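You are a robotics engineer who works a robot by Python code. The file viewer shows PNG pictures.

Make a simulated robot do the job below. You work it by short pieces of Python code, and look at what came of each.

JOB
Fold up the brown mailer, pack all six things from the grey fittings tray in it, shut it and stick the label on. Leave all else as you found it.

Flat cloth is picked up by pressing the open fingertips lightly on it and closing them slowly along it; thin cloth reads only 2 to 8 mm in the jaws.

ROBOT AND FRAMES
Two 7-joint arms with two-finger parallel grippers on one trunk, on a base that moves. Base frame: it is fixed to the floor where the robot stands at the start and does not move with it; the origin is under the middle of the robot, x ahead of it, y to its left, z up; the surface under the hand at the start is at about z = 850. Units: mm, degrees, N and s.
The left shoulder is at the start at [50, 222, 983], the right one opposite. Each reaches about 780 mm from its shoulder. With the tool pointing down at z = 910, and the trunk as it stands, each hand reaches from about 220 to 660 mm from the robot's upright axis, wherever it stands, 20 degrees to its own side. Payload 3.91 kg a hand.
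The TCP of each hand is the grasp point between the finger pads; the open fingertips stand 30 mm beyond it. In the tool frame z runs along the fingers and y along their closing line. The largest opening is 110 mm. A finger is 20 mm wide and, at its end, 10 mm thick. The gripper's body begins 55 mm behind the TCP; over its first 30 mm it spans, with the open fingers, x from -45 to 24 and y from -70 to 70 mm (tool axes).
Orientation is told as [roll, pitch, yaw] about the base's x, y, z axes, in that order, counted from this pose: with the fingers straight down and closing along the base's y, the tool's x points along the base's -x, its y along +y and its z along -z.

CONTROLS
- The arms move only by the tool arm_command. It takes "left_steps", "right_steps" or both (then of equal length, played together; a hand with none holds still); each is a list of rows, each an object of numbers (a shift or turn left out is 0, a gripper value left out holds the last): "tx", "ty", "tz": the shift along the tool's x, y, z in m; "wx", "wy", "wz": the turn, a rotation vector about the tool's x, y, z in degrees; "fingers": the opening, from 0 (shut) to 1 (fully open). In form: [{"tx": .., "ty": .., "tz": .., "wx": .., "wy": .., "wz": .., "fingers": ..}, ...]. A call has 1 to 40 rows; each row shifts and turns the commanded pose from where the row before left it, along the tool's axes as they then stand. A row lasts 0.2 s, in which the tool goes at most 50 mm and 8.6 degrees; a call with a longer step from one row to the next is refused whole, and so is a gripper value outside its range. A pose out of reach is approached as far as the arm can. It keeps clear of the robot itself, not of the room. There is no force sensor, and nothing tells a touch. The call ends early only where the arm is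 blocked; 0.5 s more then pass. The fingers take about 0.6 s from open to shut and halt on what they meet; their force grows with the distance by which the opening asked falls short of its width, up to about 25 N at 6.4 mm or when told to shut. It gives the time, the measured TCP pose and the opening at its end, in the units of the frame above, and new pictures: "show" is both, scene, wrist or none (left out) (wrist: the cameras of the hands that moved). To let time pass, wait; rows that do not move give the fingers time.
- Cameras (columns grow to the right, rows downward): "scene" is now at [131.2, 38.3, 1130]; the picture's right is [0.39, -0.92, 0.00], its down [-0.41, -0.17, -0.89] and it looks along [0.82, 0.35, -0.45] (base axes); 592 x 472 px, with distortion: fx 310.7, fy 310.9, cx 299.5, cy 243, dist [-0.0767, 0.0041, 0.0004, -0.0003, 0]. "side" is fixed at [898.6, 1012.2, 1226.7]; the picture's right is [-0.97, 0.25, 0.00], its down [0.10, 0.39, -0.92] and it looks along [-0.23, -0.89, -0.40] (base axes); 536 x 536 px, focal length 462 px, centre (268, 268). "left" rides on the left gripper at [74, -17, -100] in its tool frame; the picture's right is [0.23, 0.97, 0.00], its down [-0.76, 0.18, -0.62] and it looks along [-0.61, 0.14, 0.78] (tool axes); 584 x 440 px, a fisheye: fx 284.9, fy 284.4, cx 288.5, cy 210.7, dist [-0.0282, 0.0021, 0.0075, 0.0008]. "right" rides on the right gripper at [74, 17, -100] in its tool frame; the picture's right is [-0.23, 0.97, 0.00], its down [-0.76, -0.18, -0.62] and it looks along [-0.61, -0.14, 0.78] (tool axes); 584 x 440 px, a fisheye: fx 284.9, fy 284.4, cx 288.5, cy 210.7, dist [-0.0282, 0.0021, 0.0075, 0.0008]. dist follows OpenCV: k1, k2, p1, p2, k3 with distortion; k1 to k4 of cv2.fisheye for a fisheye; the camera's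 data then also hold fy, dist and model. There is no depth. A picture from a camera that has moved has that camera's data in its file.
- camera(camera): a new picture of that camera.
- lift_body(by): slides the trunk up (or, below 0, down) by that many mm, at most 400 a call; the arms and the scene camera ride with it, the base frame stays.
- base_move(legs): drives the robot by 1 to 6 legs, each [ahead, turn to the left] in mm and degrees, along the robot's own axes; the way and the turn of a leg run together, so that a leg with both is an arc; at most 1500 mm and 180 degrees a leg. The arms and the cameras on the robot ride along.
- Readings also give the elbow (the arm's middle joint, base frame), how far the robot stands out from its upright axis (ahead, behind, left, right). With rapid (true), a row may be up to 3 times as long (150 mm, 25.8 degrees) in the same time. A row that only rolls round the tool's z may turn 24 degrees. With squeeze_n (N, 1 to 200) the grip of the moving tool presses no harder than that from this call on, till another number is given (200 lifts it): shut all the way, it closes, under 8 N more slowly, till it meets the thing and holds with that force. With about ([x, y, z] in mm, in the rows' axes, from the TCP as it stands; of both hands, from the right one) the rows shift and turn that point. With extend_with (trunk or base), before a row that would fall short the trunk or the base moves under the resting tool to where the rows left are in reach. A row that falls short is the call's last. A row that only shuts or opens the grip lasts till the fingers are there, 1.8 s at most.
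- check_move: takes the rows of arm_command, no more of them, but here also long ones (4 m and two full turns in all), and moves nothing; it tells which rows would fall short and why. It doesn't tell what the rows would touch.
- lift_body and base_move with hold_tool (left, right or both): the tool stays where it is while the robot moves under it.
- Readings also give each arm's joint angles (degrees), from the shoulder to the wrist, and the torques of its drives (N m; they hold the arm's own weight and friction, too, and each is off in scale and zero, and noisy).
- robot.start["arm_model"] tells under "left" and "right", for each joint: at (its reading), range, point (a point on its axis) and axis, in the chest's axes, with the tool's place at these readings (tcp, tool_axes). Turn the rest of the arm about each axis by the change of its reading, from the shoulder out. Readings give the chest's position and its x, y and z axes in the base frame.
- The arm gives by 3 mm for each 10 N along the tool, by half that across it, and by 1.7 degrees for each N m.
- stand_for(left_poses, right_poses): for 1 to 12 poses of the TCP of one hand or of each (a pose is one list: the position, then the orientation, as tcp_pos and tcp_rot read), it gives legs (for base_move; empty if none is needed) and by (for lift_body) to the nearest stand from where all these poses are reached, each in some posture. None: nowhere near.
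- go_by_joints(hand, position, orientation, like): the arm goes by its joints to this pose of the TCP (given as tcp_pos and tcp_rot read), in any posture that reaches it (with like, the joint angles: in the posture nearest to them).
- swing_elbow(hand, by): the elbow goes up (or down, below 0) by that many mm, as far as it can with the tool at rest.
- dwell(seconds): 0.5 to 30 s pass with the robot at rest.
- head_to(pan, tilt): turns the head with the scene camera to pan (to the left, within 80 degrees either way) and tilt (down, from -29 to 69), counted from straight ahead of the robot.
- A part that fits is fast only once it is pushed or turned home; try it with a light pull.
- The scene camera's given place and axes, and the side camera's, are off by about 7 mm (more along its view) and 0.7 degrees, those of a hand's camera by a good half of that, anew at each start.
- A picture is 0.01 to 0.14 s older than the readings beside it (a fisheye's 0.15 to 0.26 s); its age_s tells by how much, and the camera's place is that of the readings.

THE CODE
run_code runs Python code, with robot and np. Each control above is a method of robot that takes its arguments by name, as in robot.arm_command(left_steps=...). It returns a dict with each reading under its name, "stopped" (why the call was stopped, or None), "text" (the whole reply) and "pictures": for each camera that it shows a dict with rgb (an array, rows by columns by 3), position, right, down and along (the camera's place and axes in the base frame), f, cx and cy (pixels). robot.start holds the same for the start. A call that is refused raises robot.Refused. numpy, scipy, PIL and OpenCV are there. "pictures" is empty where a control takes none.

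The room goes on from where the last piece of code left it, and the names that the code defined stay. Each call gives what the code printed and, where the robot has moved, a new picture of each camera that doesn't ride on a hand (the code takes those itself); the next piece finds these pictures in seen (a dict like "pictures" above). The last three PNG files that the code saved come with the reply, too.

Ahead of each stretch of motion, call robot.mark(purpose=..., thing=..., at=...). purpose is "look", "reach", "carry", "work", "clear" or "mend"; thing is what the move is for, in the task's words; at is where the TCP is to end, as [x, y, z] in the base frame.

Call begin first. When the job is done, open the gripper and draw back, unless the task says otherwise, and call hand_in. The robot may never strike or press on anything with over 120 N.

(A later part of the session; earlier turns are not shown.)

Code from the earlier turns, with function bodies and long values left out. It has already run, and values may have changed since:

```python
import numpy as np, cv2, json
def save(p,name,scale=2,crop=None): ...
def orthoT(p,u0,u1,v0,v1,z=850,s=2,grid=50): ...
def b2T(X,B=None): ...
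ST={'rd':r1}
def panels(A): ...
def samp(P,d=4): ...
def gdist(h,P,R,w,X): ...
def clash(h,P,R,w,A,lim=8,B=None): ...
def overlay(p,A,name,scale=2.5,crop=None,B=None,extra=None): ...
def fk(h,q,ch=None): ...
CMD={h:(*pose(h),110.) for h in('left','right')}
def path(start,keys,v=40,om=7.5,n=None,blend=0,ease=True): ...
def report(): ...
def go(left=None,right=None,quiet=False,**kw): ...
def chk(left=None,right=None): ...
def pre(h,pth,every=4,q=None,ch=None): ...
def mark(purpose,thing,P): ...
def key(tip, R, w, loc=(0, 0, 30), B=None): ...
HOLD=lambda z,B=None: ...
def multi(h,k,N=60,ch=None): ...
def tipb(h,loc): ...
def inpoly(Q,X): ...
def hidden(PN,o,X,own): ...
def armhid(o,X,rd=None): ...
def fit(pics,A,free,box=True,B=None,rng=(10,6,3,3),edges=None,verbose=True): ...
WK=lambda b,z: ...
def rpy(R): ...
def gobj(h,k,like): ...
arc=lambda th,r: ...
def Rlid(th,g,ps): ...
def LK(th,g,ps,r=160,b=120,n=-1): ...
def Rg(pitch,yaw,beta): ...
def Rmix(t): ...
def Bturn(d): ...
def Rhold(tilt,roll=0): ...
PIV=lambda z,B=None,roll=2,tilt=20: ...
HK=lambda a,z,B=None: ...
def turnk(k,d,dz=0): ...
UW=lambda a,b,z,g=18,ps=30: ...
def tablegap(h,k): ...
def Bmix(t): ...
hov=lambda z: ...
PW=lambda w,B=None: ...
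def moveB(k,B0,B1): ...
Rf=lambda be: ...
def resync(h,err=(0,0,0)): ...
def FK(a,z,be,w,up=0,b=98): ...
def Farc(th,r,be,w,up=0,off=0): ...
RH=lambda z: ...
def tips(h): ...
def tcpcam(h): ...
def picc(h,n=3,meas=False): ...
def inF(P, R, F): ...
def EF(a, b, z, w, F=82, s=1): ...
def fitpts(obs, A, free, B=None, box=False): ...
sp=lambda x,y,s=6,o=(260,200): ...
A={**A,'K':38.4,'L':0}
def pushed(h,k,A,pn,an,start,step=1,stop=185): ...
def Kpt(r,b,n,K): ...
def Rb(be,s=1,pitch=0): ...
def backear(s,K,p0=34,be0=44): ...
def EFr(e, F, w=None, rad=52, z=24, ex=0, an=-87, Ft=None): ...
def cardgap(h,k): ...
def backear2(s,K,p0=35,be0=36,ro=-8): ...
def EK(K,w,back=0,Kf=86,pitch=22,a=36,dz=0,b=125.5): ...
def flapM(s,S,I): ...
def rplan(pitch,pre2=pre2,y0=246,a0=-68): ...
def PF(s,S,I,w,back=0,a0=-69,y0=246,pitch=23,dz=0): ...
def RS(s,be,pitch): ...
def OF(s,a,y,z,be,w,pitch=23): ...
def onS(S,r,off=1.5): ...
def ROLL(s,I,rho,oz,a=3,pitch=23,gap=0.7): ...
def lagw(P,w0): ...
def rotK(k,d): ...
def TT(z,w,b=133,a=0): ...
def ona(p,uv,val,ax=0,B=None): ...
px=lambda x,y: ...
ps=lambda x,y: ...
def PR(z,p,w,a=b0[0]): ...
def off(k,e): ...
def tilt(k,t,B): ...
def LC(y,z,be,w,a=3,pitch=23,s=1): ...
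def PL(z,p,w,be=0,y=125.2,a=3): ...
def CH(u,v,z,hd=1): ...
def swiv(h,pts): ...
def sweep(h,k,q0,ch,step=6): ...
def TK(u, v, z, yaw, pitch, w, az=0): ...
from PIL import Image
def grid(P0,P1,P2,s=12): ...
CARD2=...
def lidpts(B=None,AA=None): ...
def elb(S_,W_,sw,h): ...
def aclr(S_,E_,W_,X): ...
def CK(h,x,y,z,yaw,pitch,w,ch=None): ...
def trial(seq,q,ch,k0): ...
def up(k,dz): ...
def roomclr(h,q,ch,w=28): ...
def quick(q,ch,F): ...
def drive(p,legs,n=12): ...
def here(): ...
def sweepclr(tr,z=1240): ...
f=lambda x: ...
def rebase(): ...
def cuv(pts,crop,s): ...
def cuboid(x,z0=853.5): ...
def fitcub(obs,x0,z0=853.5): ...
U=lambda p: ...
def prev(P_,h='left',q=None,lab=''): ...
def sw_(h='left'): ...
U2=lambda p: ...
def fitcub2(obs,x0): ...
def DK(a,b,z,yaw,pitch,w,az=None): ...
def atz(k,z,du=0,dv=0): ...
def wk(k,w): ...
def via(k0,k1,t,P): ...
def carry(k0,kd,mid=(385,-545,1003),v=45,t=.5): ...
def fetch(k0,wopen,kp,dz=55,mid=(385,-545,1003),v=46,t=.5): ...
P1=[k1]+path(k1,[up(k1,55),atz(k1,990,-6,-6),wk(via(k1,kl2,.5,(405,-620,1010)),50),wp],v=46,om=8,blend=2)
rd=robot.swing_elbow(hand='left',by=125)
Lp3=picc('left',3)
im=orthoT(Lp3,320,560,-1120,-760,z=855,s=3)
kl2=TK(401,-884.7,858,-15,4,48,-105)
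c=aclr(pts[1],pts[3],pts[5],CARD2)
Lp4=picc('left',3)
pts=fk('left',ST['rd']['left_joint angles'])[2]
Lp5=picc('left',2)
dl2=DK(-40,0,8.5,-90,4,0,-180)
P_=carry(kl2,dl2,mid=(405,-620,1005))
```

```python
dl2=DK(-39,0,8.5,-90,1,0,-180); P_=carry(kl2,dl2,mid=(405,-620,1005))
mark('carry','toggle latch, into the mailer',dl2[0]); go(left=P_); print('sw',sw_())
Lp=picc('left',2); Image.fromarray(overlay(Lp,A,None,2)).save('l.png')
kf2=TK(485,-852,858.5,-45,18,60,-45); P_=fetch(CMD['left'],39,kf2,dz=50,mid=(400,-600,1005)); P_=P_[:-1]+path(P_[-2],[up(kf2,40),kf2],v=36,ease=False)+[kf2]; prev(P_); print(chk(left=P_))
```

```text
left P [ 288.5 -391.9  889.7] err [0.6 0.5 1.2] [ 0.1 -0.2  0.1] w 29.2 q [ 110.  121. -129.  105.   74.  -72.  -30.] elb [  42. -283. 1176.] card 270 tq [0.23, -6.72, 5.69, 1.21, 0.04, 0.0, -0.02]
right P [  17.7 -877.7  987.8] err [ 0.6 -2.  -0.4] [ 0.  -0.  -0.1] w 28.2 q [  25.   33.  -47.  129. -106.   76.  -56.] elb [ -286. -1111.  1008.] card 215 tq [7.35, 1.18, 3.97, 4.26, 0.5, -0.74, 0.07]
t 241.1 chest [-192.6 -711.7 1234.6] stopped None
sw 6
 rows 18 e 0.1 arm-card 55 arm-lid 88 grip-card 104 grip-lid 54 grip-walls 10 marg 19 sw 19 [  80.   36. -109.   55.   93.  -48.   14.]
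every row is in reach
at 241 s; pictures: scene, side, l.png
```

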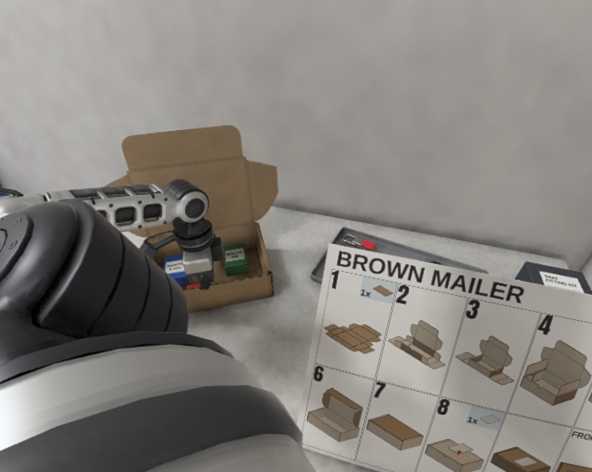

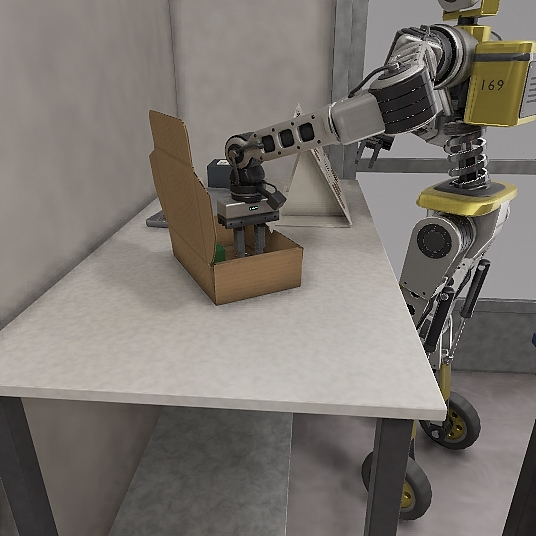

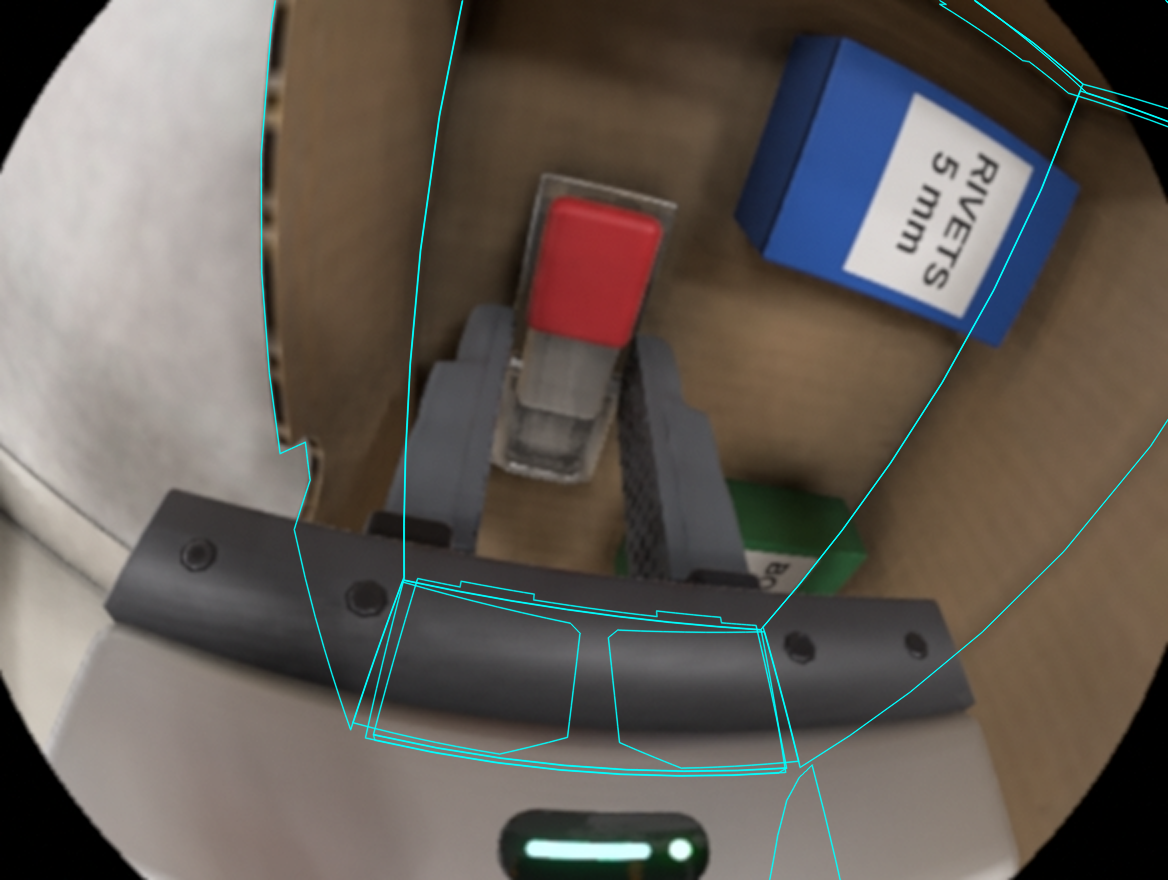

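```python
mark('reach','rubber foot (far one) in the fittings tray',kf2[0]); go(left=P_+[wk(kf2,0)]); pts=fk('left',ST['rd']['left_joint angles'])[2]; print(sw_(),aclr(pts[1],pts[3],pts[5],CARD2))
Lp=picc('left',2); save(Lp,'a.png',2)
df2=DK(-38,77,9.5,-45,18,0); P_=carry(kf2,df2,mid=(405,-600,1005)); prev(P_); print(chk(left=P_)); print(clash('left',*wk(df2,47),A,12))
```

```text
left P [ 477.  -842.8  889.4] err [-1.4  2.6  2.4] [-0.1 -0.1 -0.1] w 36.1 q [  84.   35. -116.   56.   99.  -45.   14.] elb [ 277. -600. 1200.] card 106 tq [15.42, 1.25, 4.21, -0.9, -0.09, 0.23, 0.0]
right P [  17.8 -877.7  987.8] err [ 0.7 -2.  -0.4] [ 0.  -0.  -0.1] w 28.2 q [  25.   33.  -47.  128. -106.   76.  -56.] elb [ -286. -1111.  1008.] card 215 tq [7.4, 1.83, 3.86, 3.92, 0.5, -0.72, 0.07]
t 246.1 chest [-192.5 -711.8 1234.9] stopped None
25 61.35337376820725
 rows 20 e 0.3 arm-card 71 arm-lid 138 grip-card 76 grip-lid 66 grip-walls 8 marg 6 sw 48 [  64.  128. -120.  111.   83.  -19.    9.]
every row is in reach
['B/tip-:5', 'F/fin-:-1', 'Fl/fin+:-1', 'Sl/fin+:0', 'Rl/fin+:-5', 'Il/fin+:-5']
at 246 s; pictures: scene, side, a.png
```

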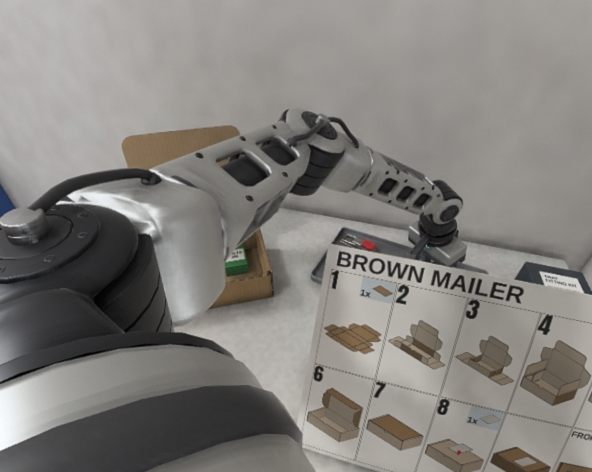

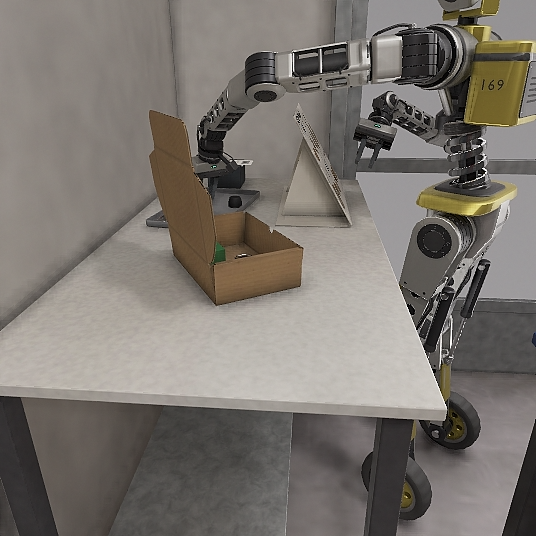

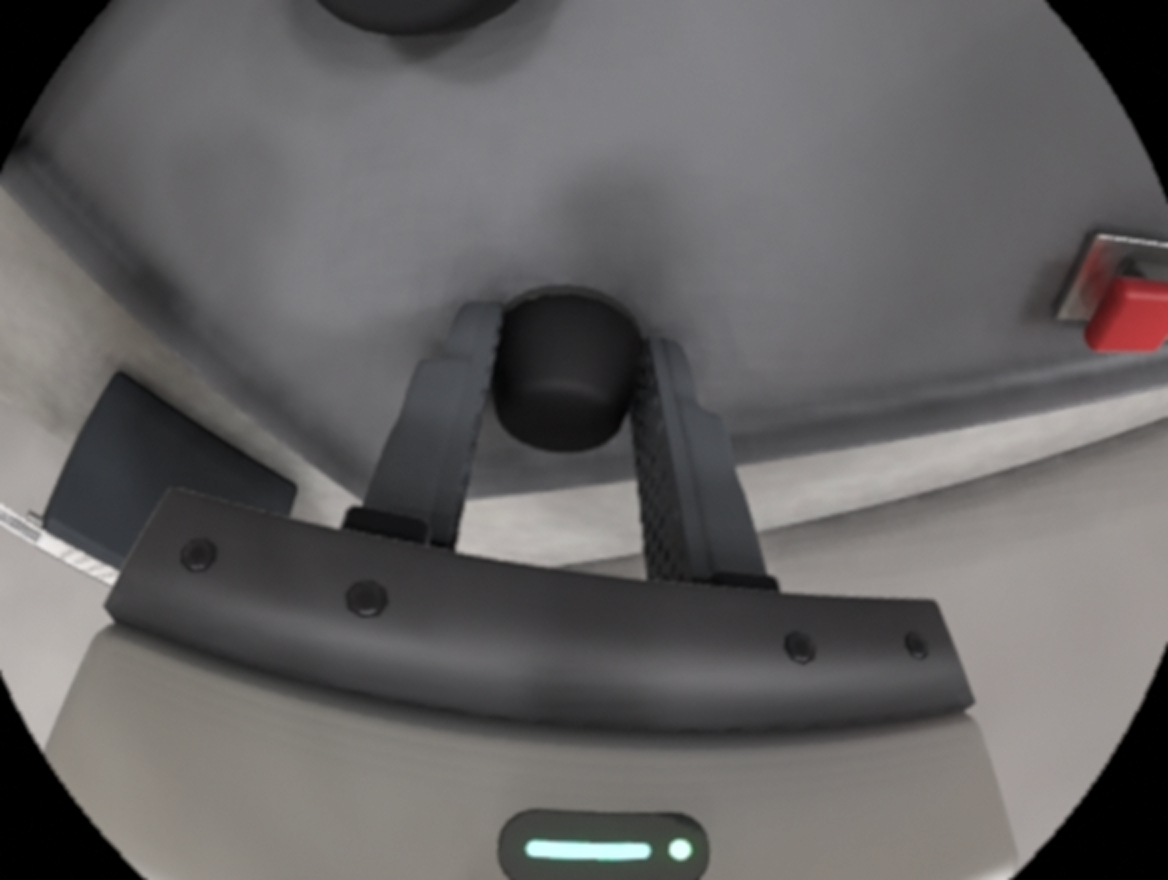

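```python
def boxpts(a,b,la,lb,h):
    P=[grid((a-la/2,b-lb/2,h),(a+la/2,b-lb/2,h),(a-la/2,b+lb/2,h),4)]
    for z in np.arange(2,h,5):
        Q=grid((a-la/2,b-lb/2,z),(a+la/2,b-lb/2,z),(a-la/2,b+lb/2,z),4); P.append(Q[(np.abs(Q[:,0]-a)>la/2-.1)|(np.abs(Q[:,1]-b)>lb/2-.1)])
    return b2T(np.vstack(P))
IN=np.vstack([boxpts(34,67,77,50,28),boxpts(34,-66,75,50,30),boxpts(-39,0,31,89,22)])
WF=np.vstack([b2T(samp(panels(A)[n])) for n in('F','Il','Ir','K')])
def bestdrop(bs,pitch,w,yaws,As=(-42,-38,-34,-30),OB=None):
    OB=np.vstack([IN,WF]) if OB is None else OB; out=[]
    for yaw in yaws:
        o=[]
        for a in As:
            for b in bs:
                k=DK(a,b,10,yaw,pitch,w); X=OB[np.linalg.norm(OB[:,:2]-k[0][:2],axis=1)<150]; o.append((round(min(gdist('left',*k,X).values()),1),a,b,yaw))
        print(max(o),end=' ')
    print()
bestdrop((70,73,76,79,82),18,43,range(-120,61,15))
bestdrop((-70,-73,-76,-79,-82),5,43,range(-120,61,15))
```

```text
(np.float64(1.5), -42, 70, -120) (np.float64(2.0), -42, 76, -105) (np.float64(4.6), -42, 82, -90) (np.float64(0.6), -38, 73, -75) (np.float64(0.8), -38, 73, -60) (np.float64(-0.7), -34, 73, -45) (np.float64(-1.5), -38, 73, -30) (np.float64(-0.9), -42, 76, -15) (np.float64(2.0), -30, 79, 0) (np.float64(2.4), -42, 82, 15) (np.float64(2.3), -34, 82, 30) (np.float64(0.9), -34, 79, 45) (np.float64(0.8), -38, 82, 60) 
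(np.float64(4.8), -42, -79, -120) (np.float64(4.3), -42, -73, -105) (np.float64(4.8), -42, -70, -90) (np.float64(2.9), -42, -79, -75) (np.float64(3.6), -42, -82, -60) (np.float64(6.6), -42, -82, -45) (np.float64(2.4), -42, -82, -30) (np.float64(0.6), -38, -79, -15) (np.float64(2.0), -30, -79, 0) (np.float64(1.1), -34, -79, 15) (np.float64(1.0), -34, -79, 30) (np.float64(3.6), -42, -76, 45) (np.float64(3.6), -42, -79, 60)
at 246 s; pictures: none, as the robot has not moved
```

```python
df2=DK(-41,80,11,-90,18,0); P_=carry(kf2,df2,mid=(405,-600,1005)); prev(P_); print(chk(left=P_))
mark('carry','rubber foot, into the mailer',df2[0]); go(left=P_); print('sw',sw_())
Lp=picc('left',2); Image.fromarray(overlay(Lp,A,None,2)).save('l.png')
kf1=TK(384,-809.8,858,-45,8,58,-45); P_=fetch(CMD['left'],43,kf1,dz=50,mid=(410,-590,1005)); P_=P_[:-1]+path(P_[-2],[up(kf1,40),kf1],v=36,ease=False)+[kf1]; prev(P_); print(chk(left=P_))
```

```text
rows 20 e 0.2 arm-card 71 arm-lid 93 grip-card 105 grip-lid 57 grip-walls 9 marg 7 sw 32 [  81.  131. -122.  100.  111.  -42.  -68.]
every row is in reach
left P [ 236.8 -316.4  890.6] err [-1.6  1.6  1.1] [ 0.  -0.2  0.2] w 35.8 q [  95.  138. -122.  100.   99.  -54.  -64.] elb [ -48. -274. 1206.] card 270 tq [-4.54, -0.74, 5.42, 0.96, 0.26, 0.09, 0.0]
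right P [  17.8 -877.7  987.7] err [ 0.7 -2.  -0.5] [ 0.  -0.  -0.1] w 28.2 q [  25.   33.  -47.  129. -106.   76.  -56.] elb [ -285. -1109.  1006.] card 215 tq [7.2, 1.72, 3.79, 4.1, 0.52, -0.7, 0.07]
t 250.6 chest [-192.5 -711.8 1234.6] stopped None
sw 17
 rows 19 e 0.3 arm-card 57 arm-lid 93 grip-card 43 grip-lid 57 grip-walls 6 marg 9 sw -9 [ 59.  46. -73.  83.  66. -74.  28.]
every row is in reach
at 251 s; pictures: scene, side, l.png
```

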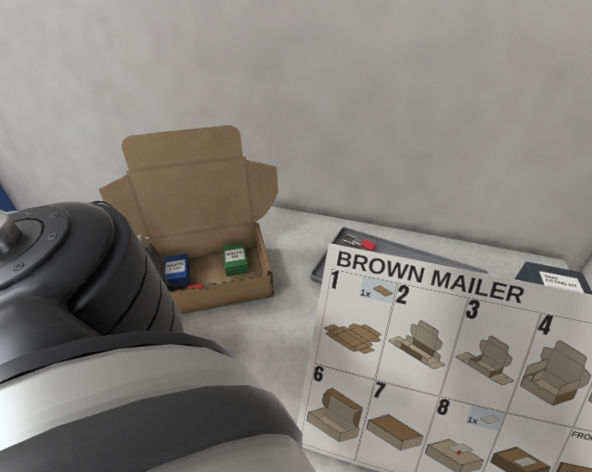

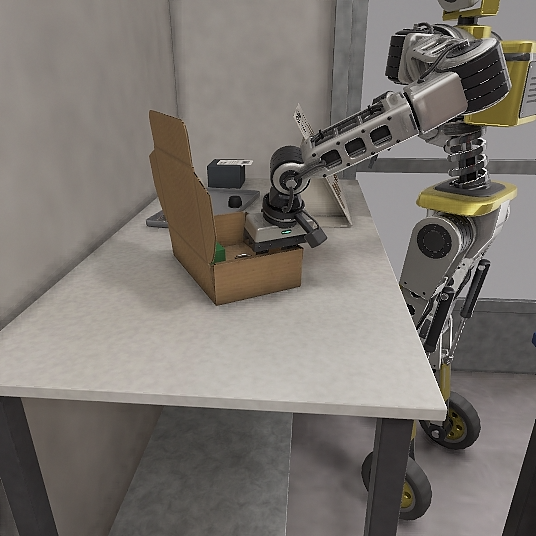

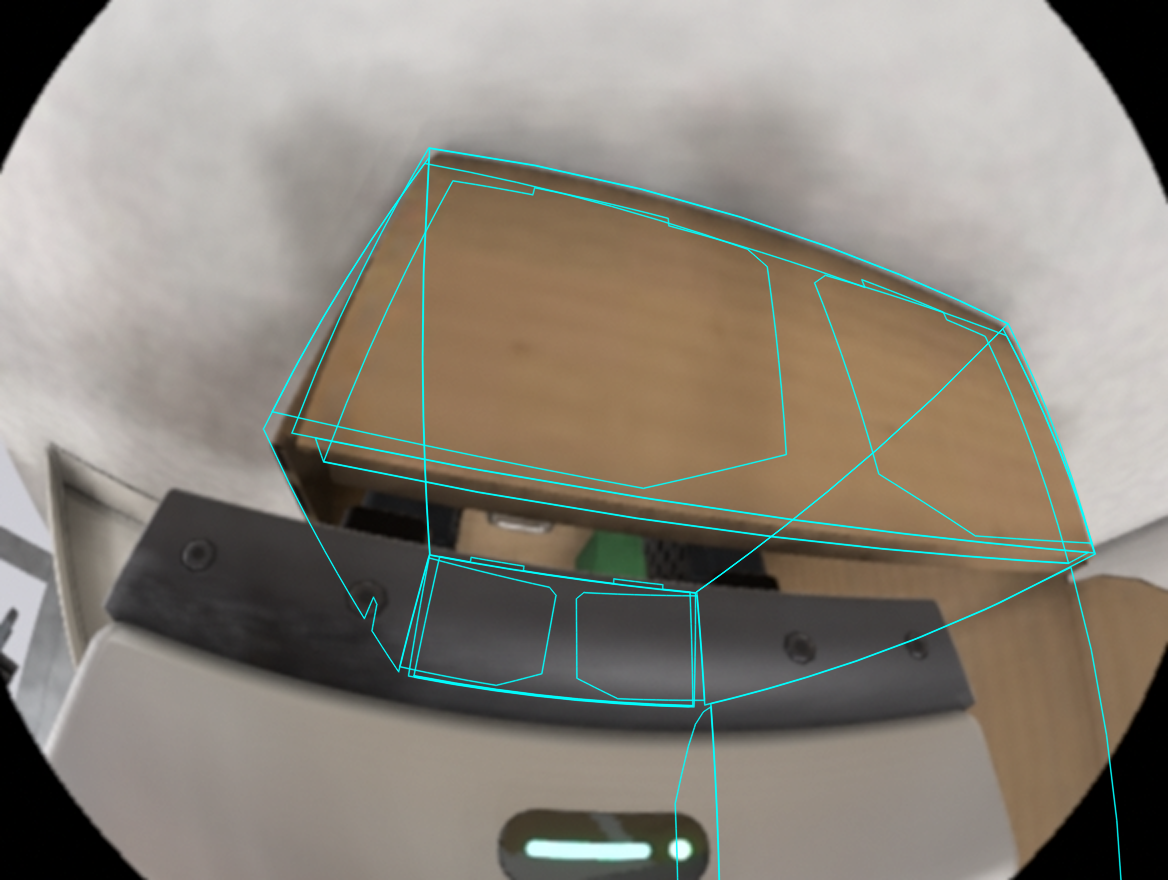

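```python
mark('reach','rubber foot (near one) in the fittings tray',kf1[0]); go(left=P_+[wk(kf1,0)]); pts=fk('left',ST['rd']['left_joint angles'])[2]; print(sw_(),aclr(pts[1],pts[3],pts[5],CARD2))
Lp=picc('left',2); save(Lp,'a.png',2)
df1=DK(-41,-80,10,-45,8,0); P_=carry(kf1,df1,mid=(390,-620,1000),t=.4); prev(P_); print(chk(left=P_)); print(clash('left',*wk(df1,44),A,12))
```

```text
left P [ 379.1 -805.4  887.5] err [-2.   1.5 -0.2] [ 0.2 -0.1 -0.1] w 37.3 q [ 75.  47. -98.  82.  77. -63.  32.] elb [ 275. -530. 1177.] card 101 tq [12.69, 1.92, 5.42, 0.46, -0.04, 0.08, -0.01]
right P [  17.7 -877.7  987.8] err [ 0.6 -2.  -0.4] [ 0.  -0.  -0.1] w 28.2 q [  25.   33.  -47.  128. -106.   76.  -57.] elb [ -290. -1111.  1009.] card 215 tq [6.97, 1.44, 3.77, 4.18, 0.52, -0.73, 0.09]
t 255.7 chest [-193.3 -712.1 1236.2] stopped None
8 64.61989215612661
 rows 15 e 0.0 arm-card 70 arm-lid 115 grip-card 41 grip-lid 57 grip-walls 17 marg 26 sw 26 [  74.  104. -110.  110.   75.  -48.   36.]
every row is in reach
['B/tip-:8', 'F/fin-:5', 'Ir/fin-:9']
at 256 s; pictures: scene, side, a.png
```

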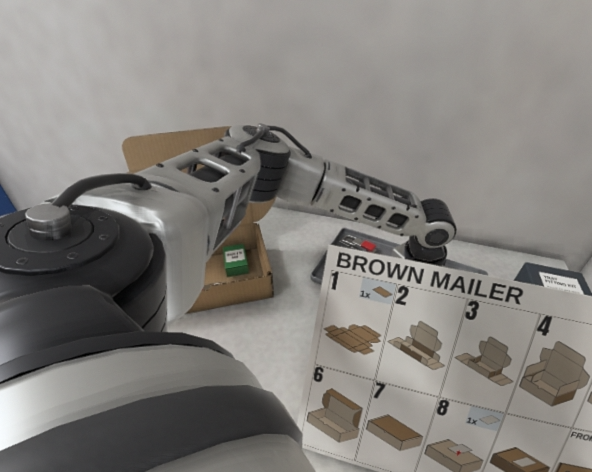

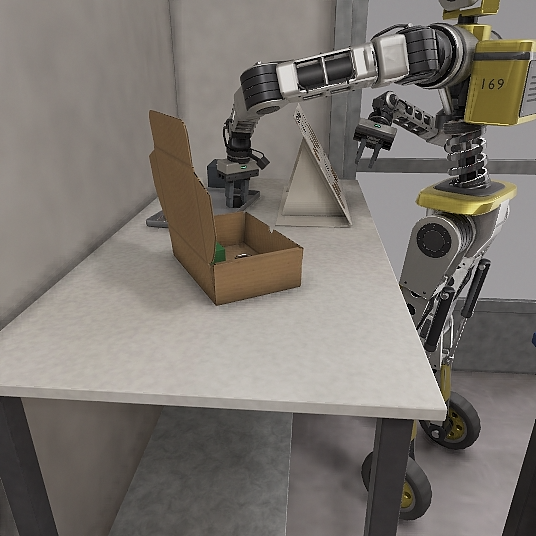

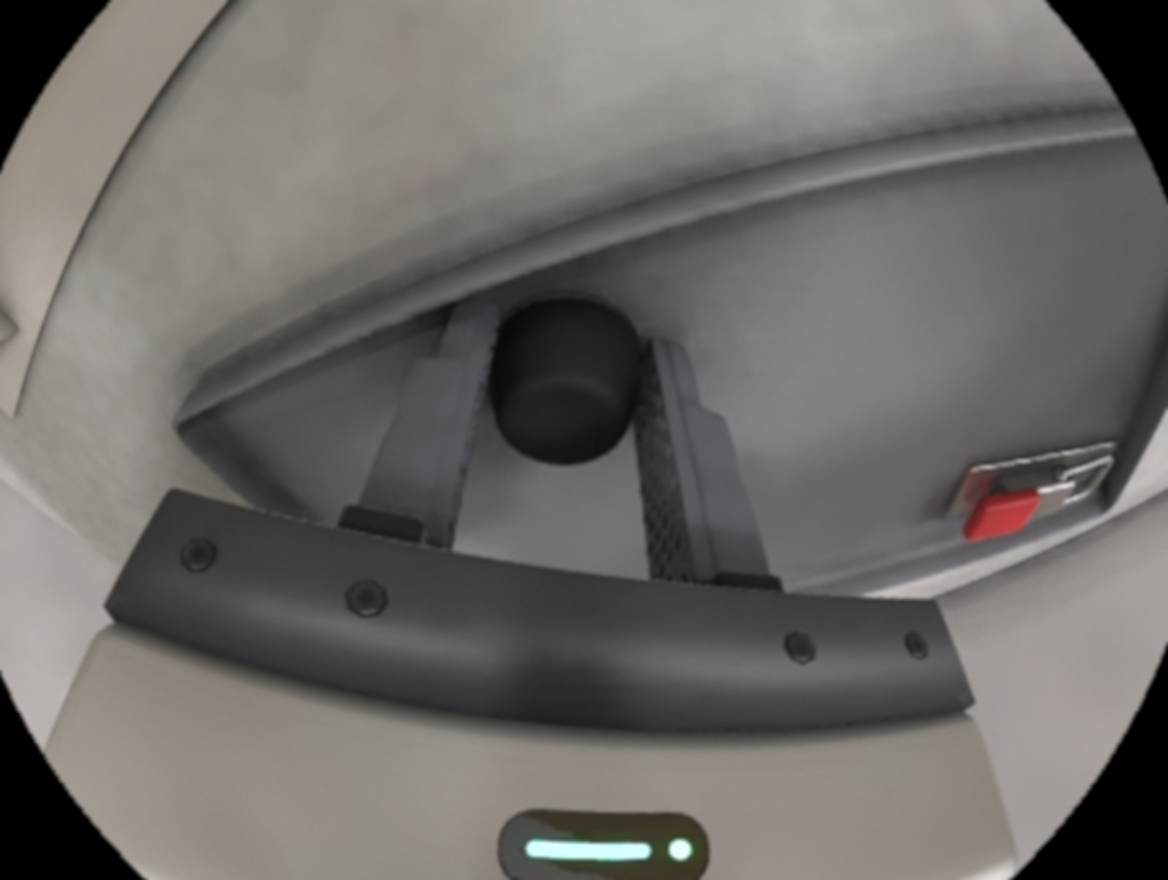

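```python
df1=DK(-40,-79,8.5,-45,8,0); P_=carry(kf1,df1,mid=(395,-620,1000),t=.4)
mark('carry','rubber foot, into the mailer',df1[0]); go(left=P_); print('sw',sw_())
Lp=picc('left',2); Image.fromarray(overlay(Lp,A,None,2)).save('l.png')
kl1=TK(535,-671,858,68.5,6,48,-21.5); P_=fetch(CMD['left'],45,kl1,dz=45,mid=(425,-565,1005)); q=prev(P_); prev(path(P_[-1],[kl1]),q=q); print(chk(left=P_+path(P_[-1],[kl1])))
```

```text
left P [ 324.1 -458.4  888. ] err [-0.3  0.8 -0.2] [ 0.3  0.1 -0.3] w 37.3 q [  75.  104. -111.  109.   75.  -49.   35.] elb [ 117. -302. 1238.] card 225 tq [2.21, 3.97, 4.82, 0.92, -0.17, 0.11, 0.03]
right P [  17.8 -877.7  987.7] err [ 0.7 -2.  -0.5] [ 0.  -0.  -0.1] w 28.2 q [  25.   33.  -47.  129. -106.   76.  -56.] elb [ -287. -1113.  1009.] card 217 tq [7.3, 1.39, 3.86, 4.04, 0.51, -0.7, 0.09]
t 259.1 chest [-194.3 -712.  1234.7] stopped None
sw 26
 rows 15 e 0.1 arm-card 104 arm-lid 114 grip-card 90 grip-lid 56 grip-walls 6 marg 28 sw 8 [ 78.  50. -92.  47.  91. -70. 104.]
 rows 2 e 0.0 arm-card 84 arm-lid 136 grip-card 205 grip-lid 125 grip-walls 147 marg 39 sw 10 [ 72.  46. -92.  41.  92. -65. 101.]
every row is in reach
at 259 s; pictures: scene, side, l.png
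```

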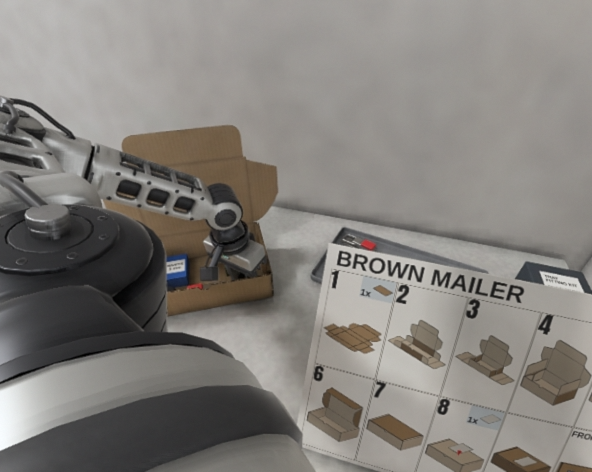

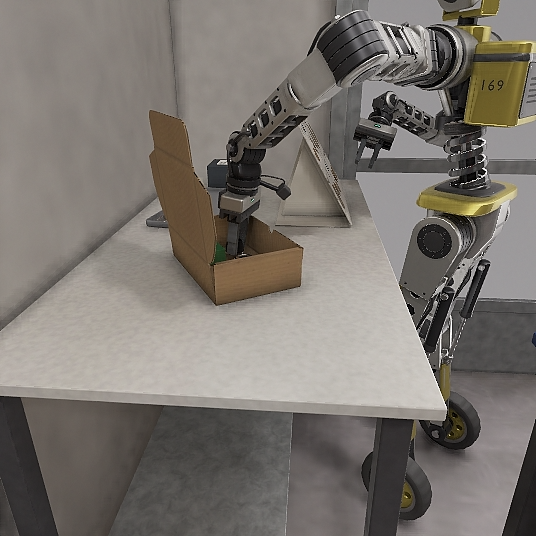

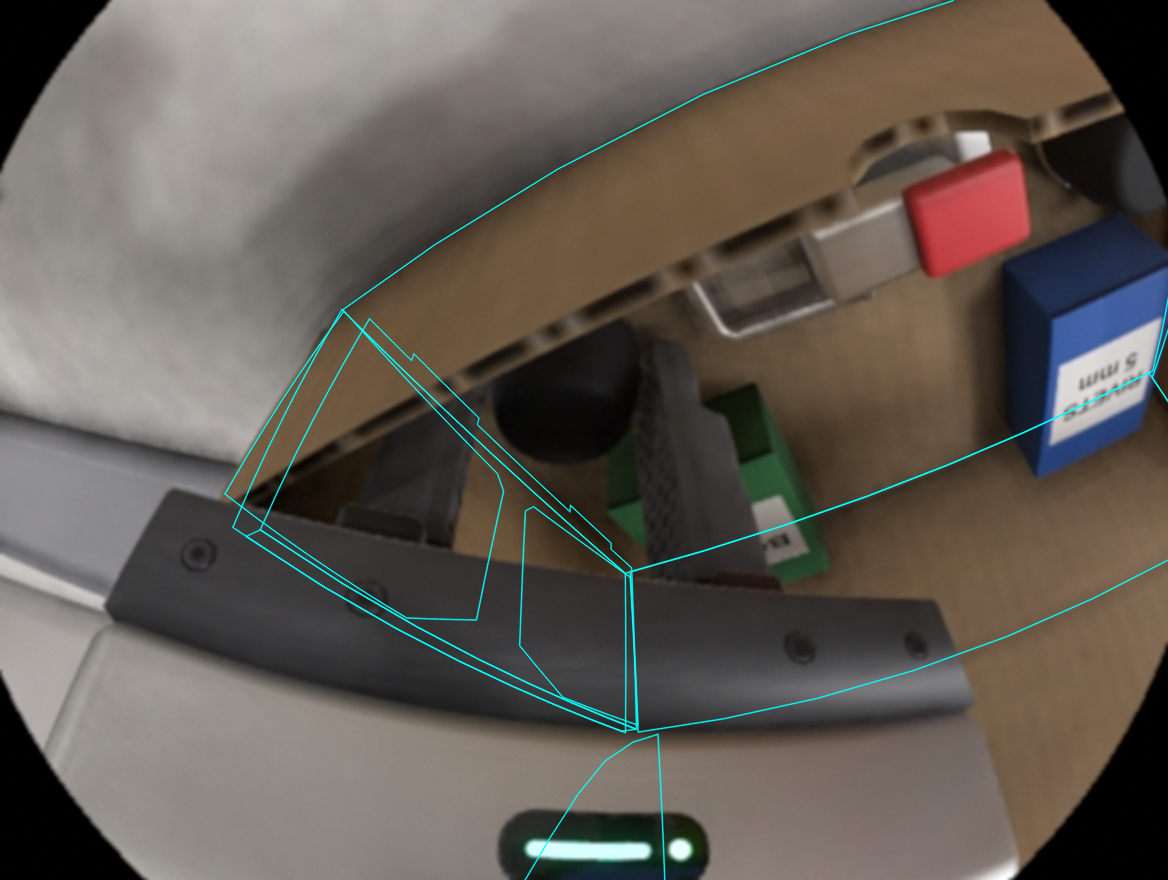

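```python
kl1=TK(534,-671,858,68.5,6,42,-21.5); P_=fetch(CMD['left'],45,kl1,dz=42,mid=(425,-565,1005))
mark('reach','toggle latch (back left) in the fittings tray',kl1[0]); go(left=P_)
Lp=picc('left',3); save(Lp,'l.png',2)
im=orthoT(Lp,480,610,-750,-600,z=854,s=6,grid=10); Image.fromarray(im).save('a.png')
```

```text
left P [ 531.3 -674.   930.2] err [ 0.2 -4.2  0.4] [0.1 0.4 0.1] w 42.2 q [ 77.  50. -91.  47.  90. -70. 104.] elb [ 273. -524. 1188.] card 147 tq [14.05, 3.83, 3.72, 0.07, -0.03, 0.13, -0.01]
right P [  17.8 -877.7  987.8] err [ 0.7 -2.  -0.4] [0. 0. 0.] w 28.2 q [  25.   33.  -47.  128. -106.   76.  -56.] elb [ -288. -1110.  1010.] card 215 tq [6.93, 1.39, 3.88, 3.78, 0.53, -0.73, 0.04]
t 262.8 chest [-192.6 -711.6 1236.8] stopped None
at 263 s; pictures: scene, side, l.png, a.png
```

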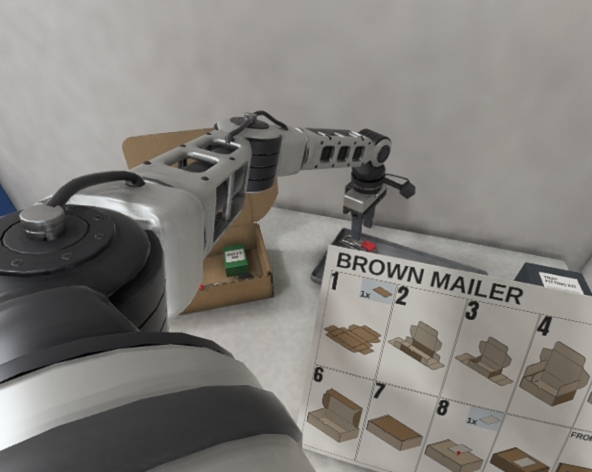

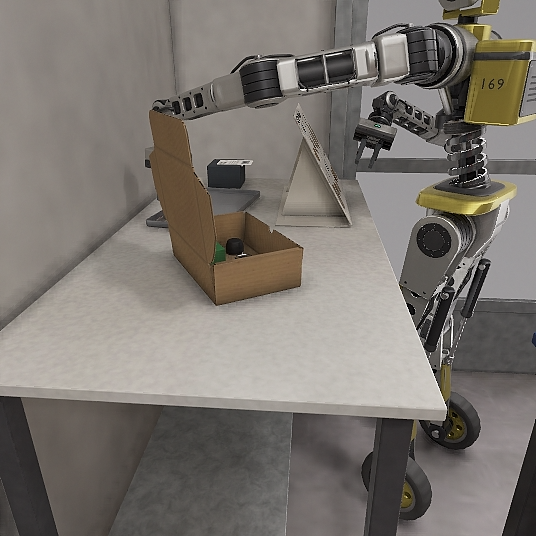

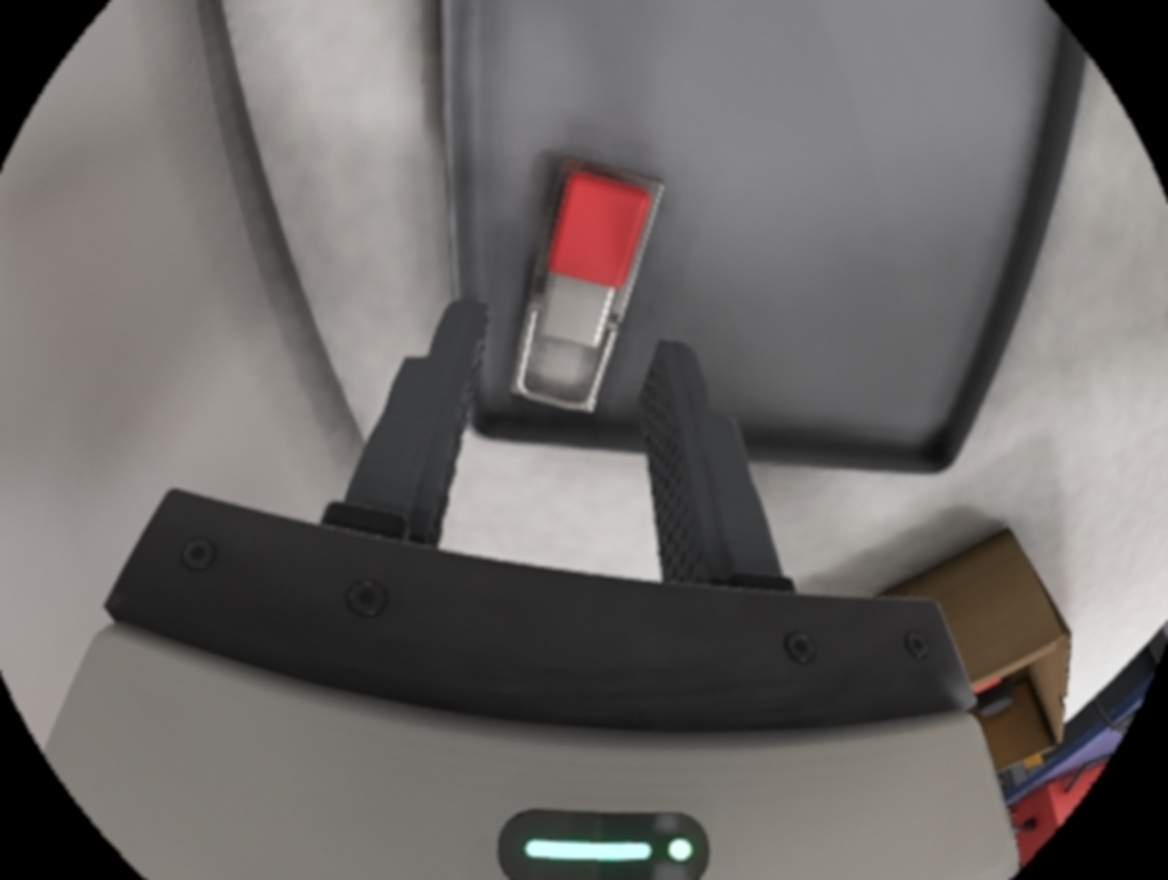

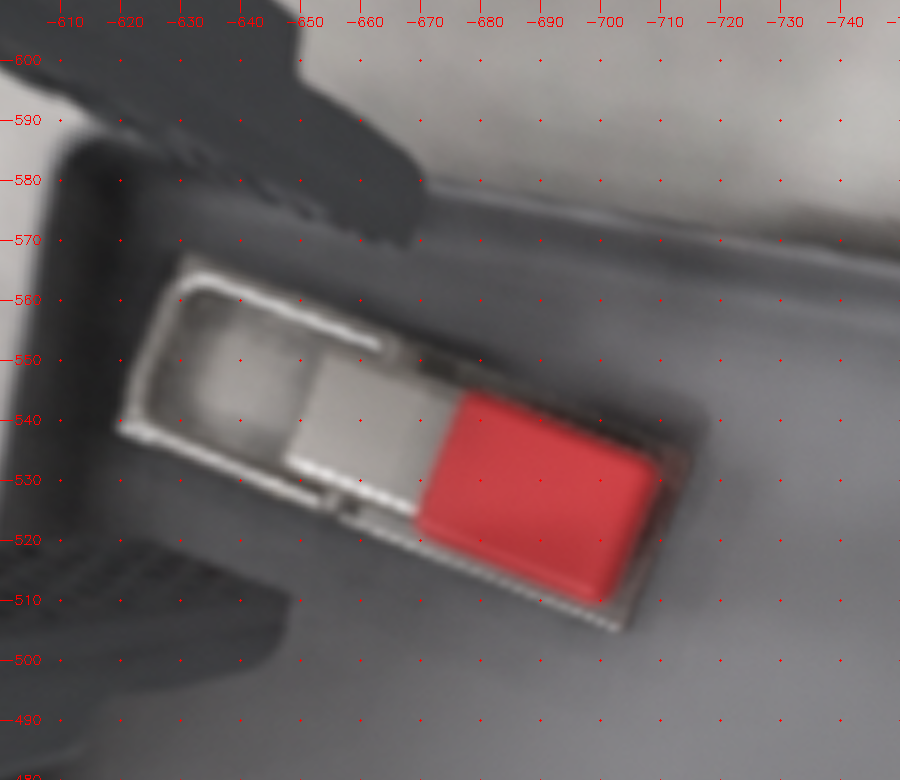

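```python
kl1=TK(534.0,-664.8,858,68.7,5,42,-21.3)
go(left=path(CMD['left'],[kl1],v=24)+[kl1,wk(kl1,0)])
Lp=picc('left',2); save(Lp,'l.png',2)
dl1=DK(29,0,9,0,1,0,-90); dl1=(dl1[0],dl1[1],0.); P_=carry(kl1,dl1,mid=(410,-560,1003)); prev(P_); print(chk(left=P_)); print(clash('left',*wk(dl1,40),A,25))
```

```text
left P [ 531.9 -663.9  888.1] err [ 0.4 -0.1  0.2] [ 0.   0.1 -0.1] w 28.8 q [ 72.  46. -92.  39.  93. -66.  99.] elb [ 269. -538. 1170.] card 128 tq [13.56, 3.58, 3.64, -0.34, 0.01, 0.06, -0.04]
right P [  17.7 -877.8  987.7] err [ 0.6 -2.1 -0.5] [ 0.  -0.  -0.1] w 28.2 q [  25.   33.  -47.  128. -106.   76.  -57.] elb [ -286. -1109.  1010.] card 216 tq [7.02, 1.44, 3.68, 4.22, 0.53, -0.72, 0.09]
t 264.5 chest [-194.1 -712.2 1238. ] stopped None
 rows 15 e 0.1 arm-card 95 arm-lid 24 grip-card 123 grip-lid 16 grip-walls 45 marg 34 sw 30 [  76.  105. -112.   88.   97.  -54.   50.]
every row is in reach
['B/tip+:7', 'K/body:24', 'L/body:16', 'T/wrist:25']
at 265 s; pictures: scene, side, l.png
```

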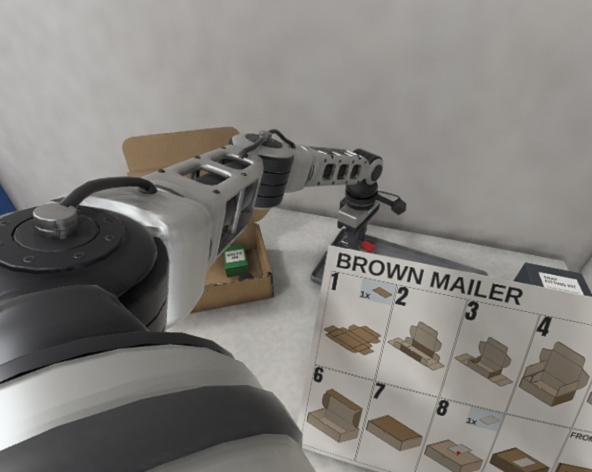

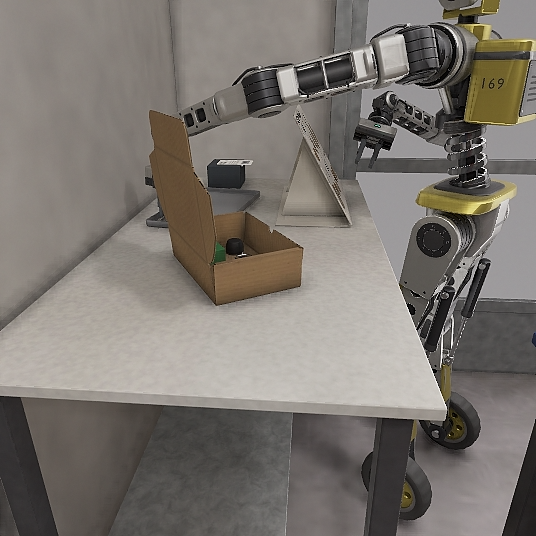

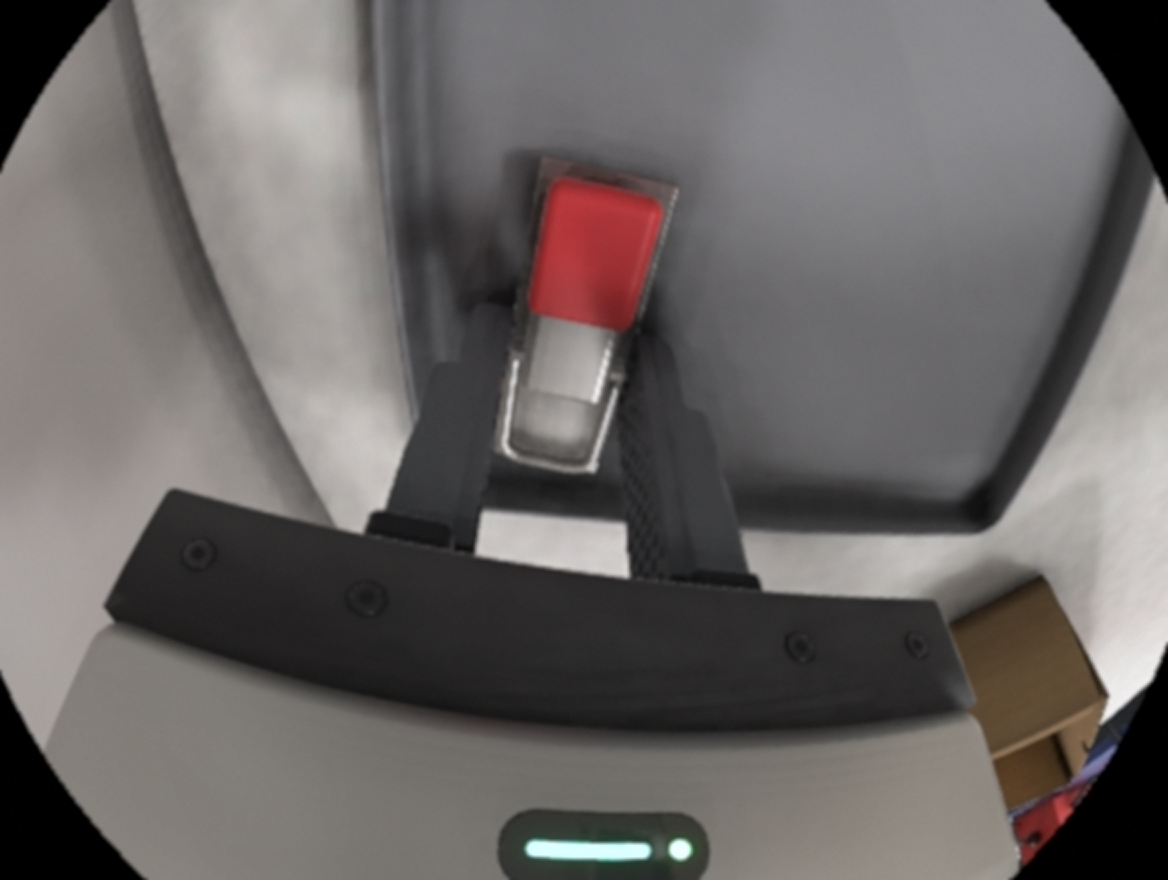

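```python
dl1=DK(30,0,9,0,1,0,-90); P_=carry(kl1,dl1,mid=(408,-560,1003))
mark('carry','toggle latch, into the mailer',dl1[0]); go(left=P_); print('sw',sw_())
Lp=picc('left',2); Image.fromarray(overlay(Lp,A,None,2)).save('l.png')
```

```text
left P [ 347.2 -352.6  889.7] err [1.6 3.  0.7] [-0.   0.2  0.3] w 28.8 q [  82.  106. -116.   88.   95.  -56.   49.] elb [ 109. -296. 1235.] card 270 tq [1.46, 2.23, 5.01, -0.31, 0.11, 0.05, -0.04]
right P [  17.8 -877.7  987.8] err [ 0.7 -2.  -0.4] [ 0.  -0.  -0.1] w 28.2 q [  25.   33.  -47.  128. -106.   76.  -56.] elb [ -287. -1111.  1008.] card 215 tq [7.14, 1.29, 3.71, 4.09, 0.53, -0.71, 0.09]
t 268.1 chest [-192.8 -711.9 1235.2] stopped None
sw 27
at 268 s; pictures: scene, side, l.png
```

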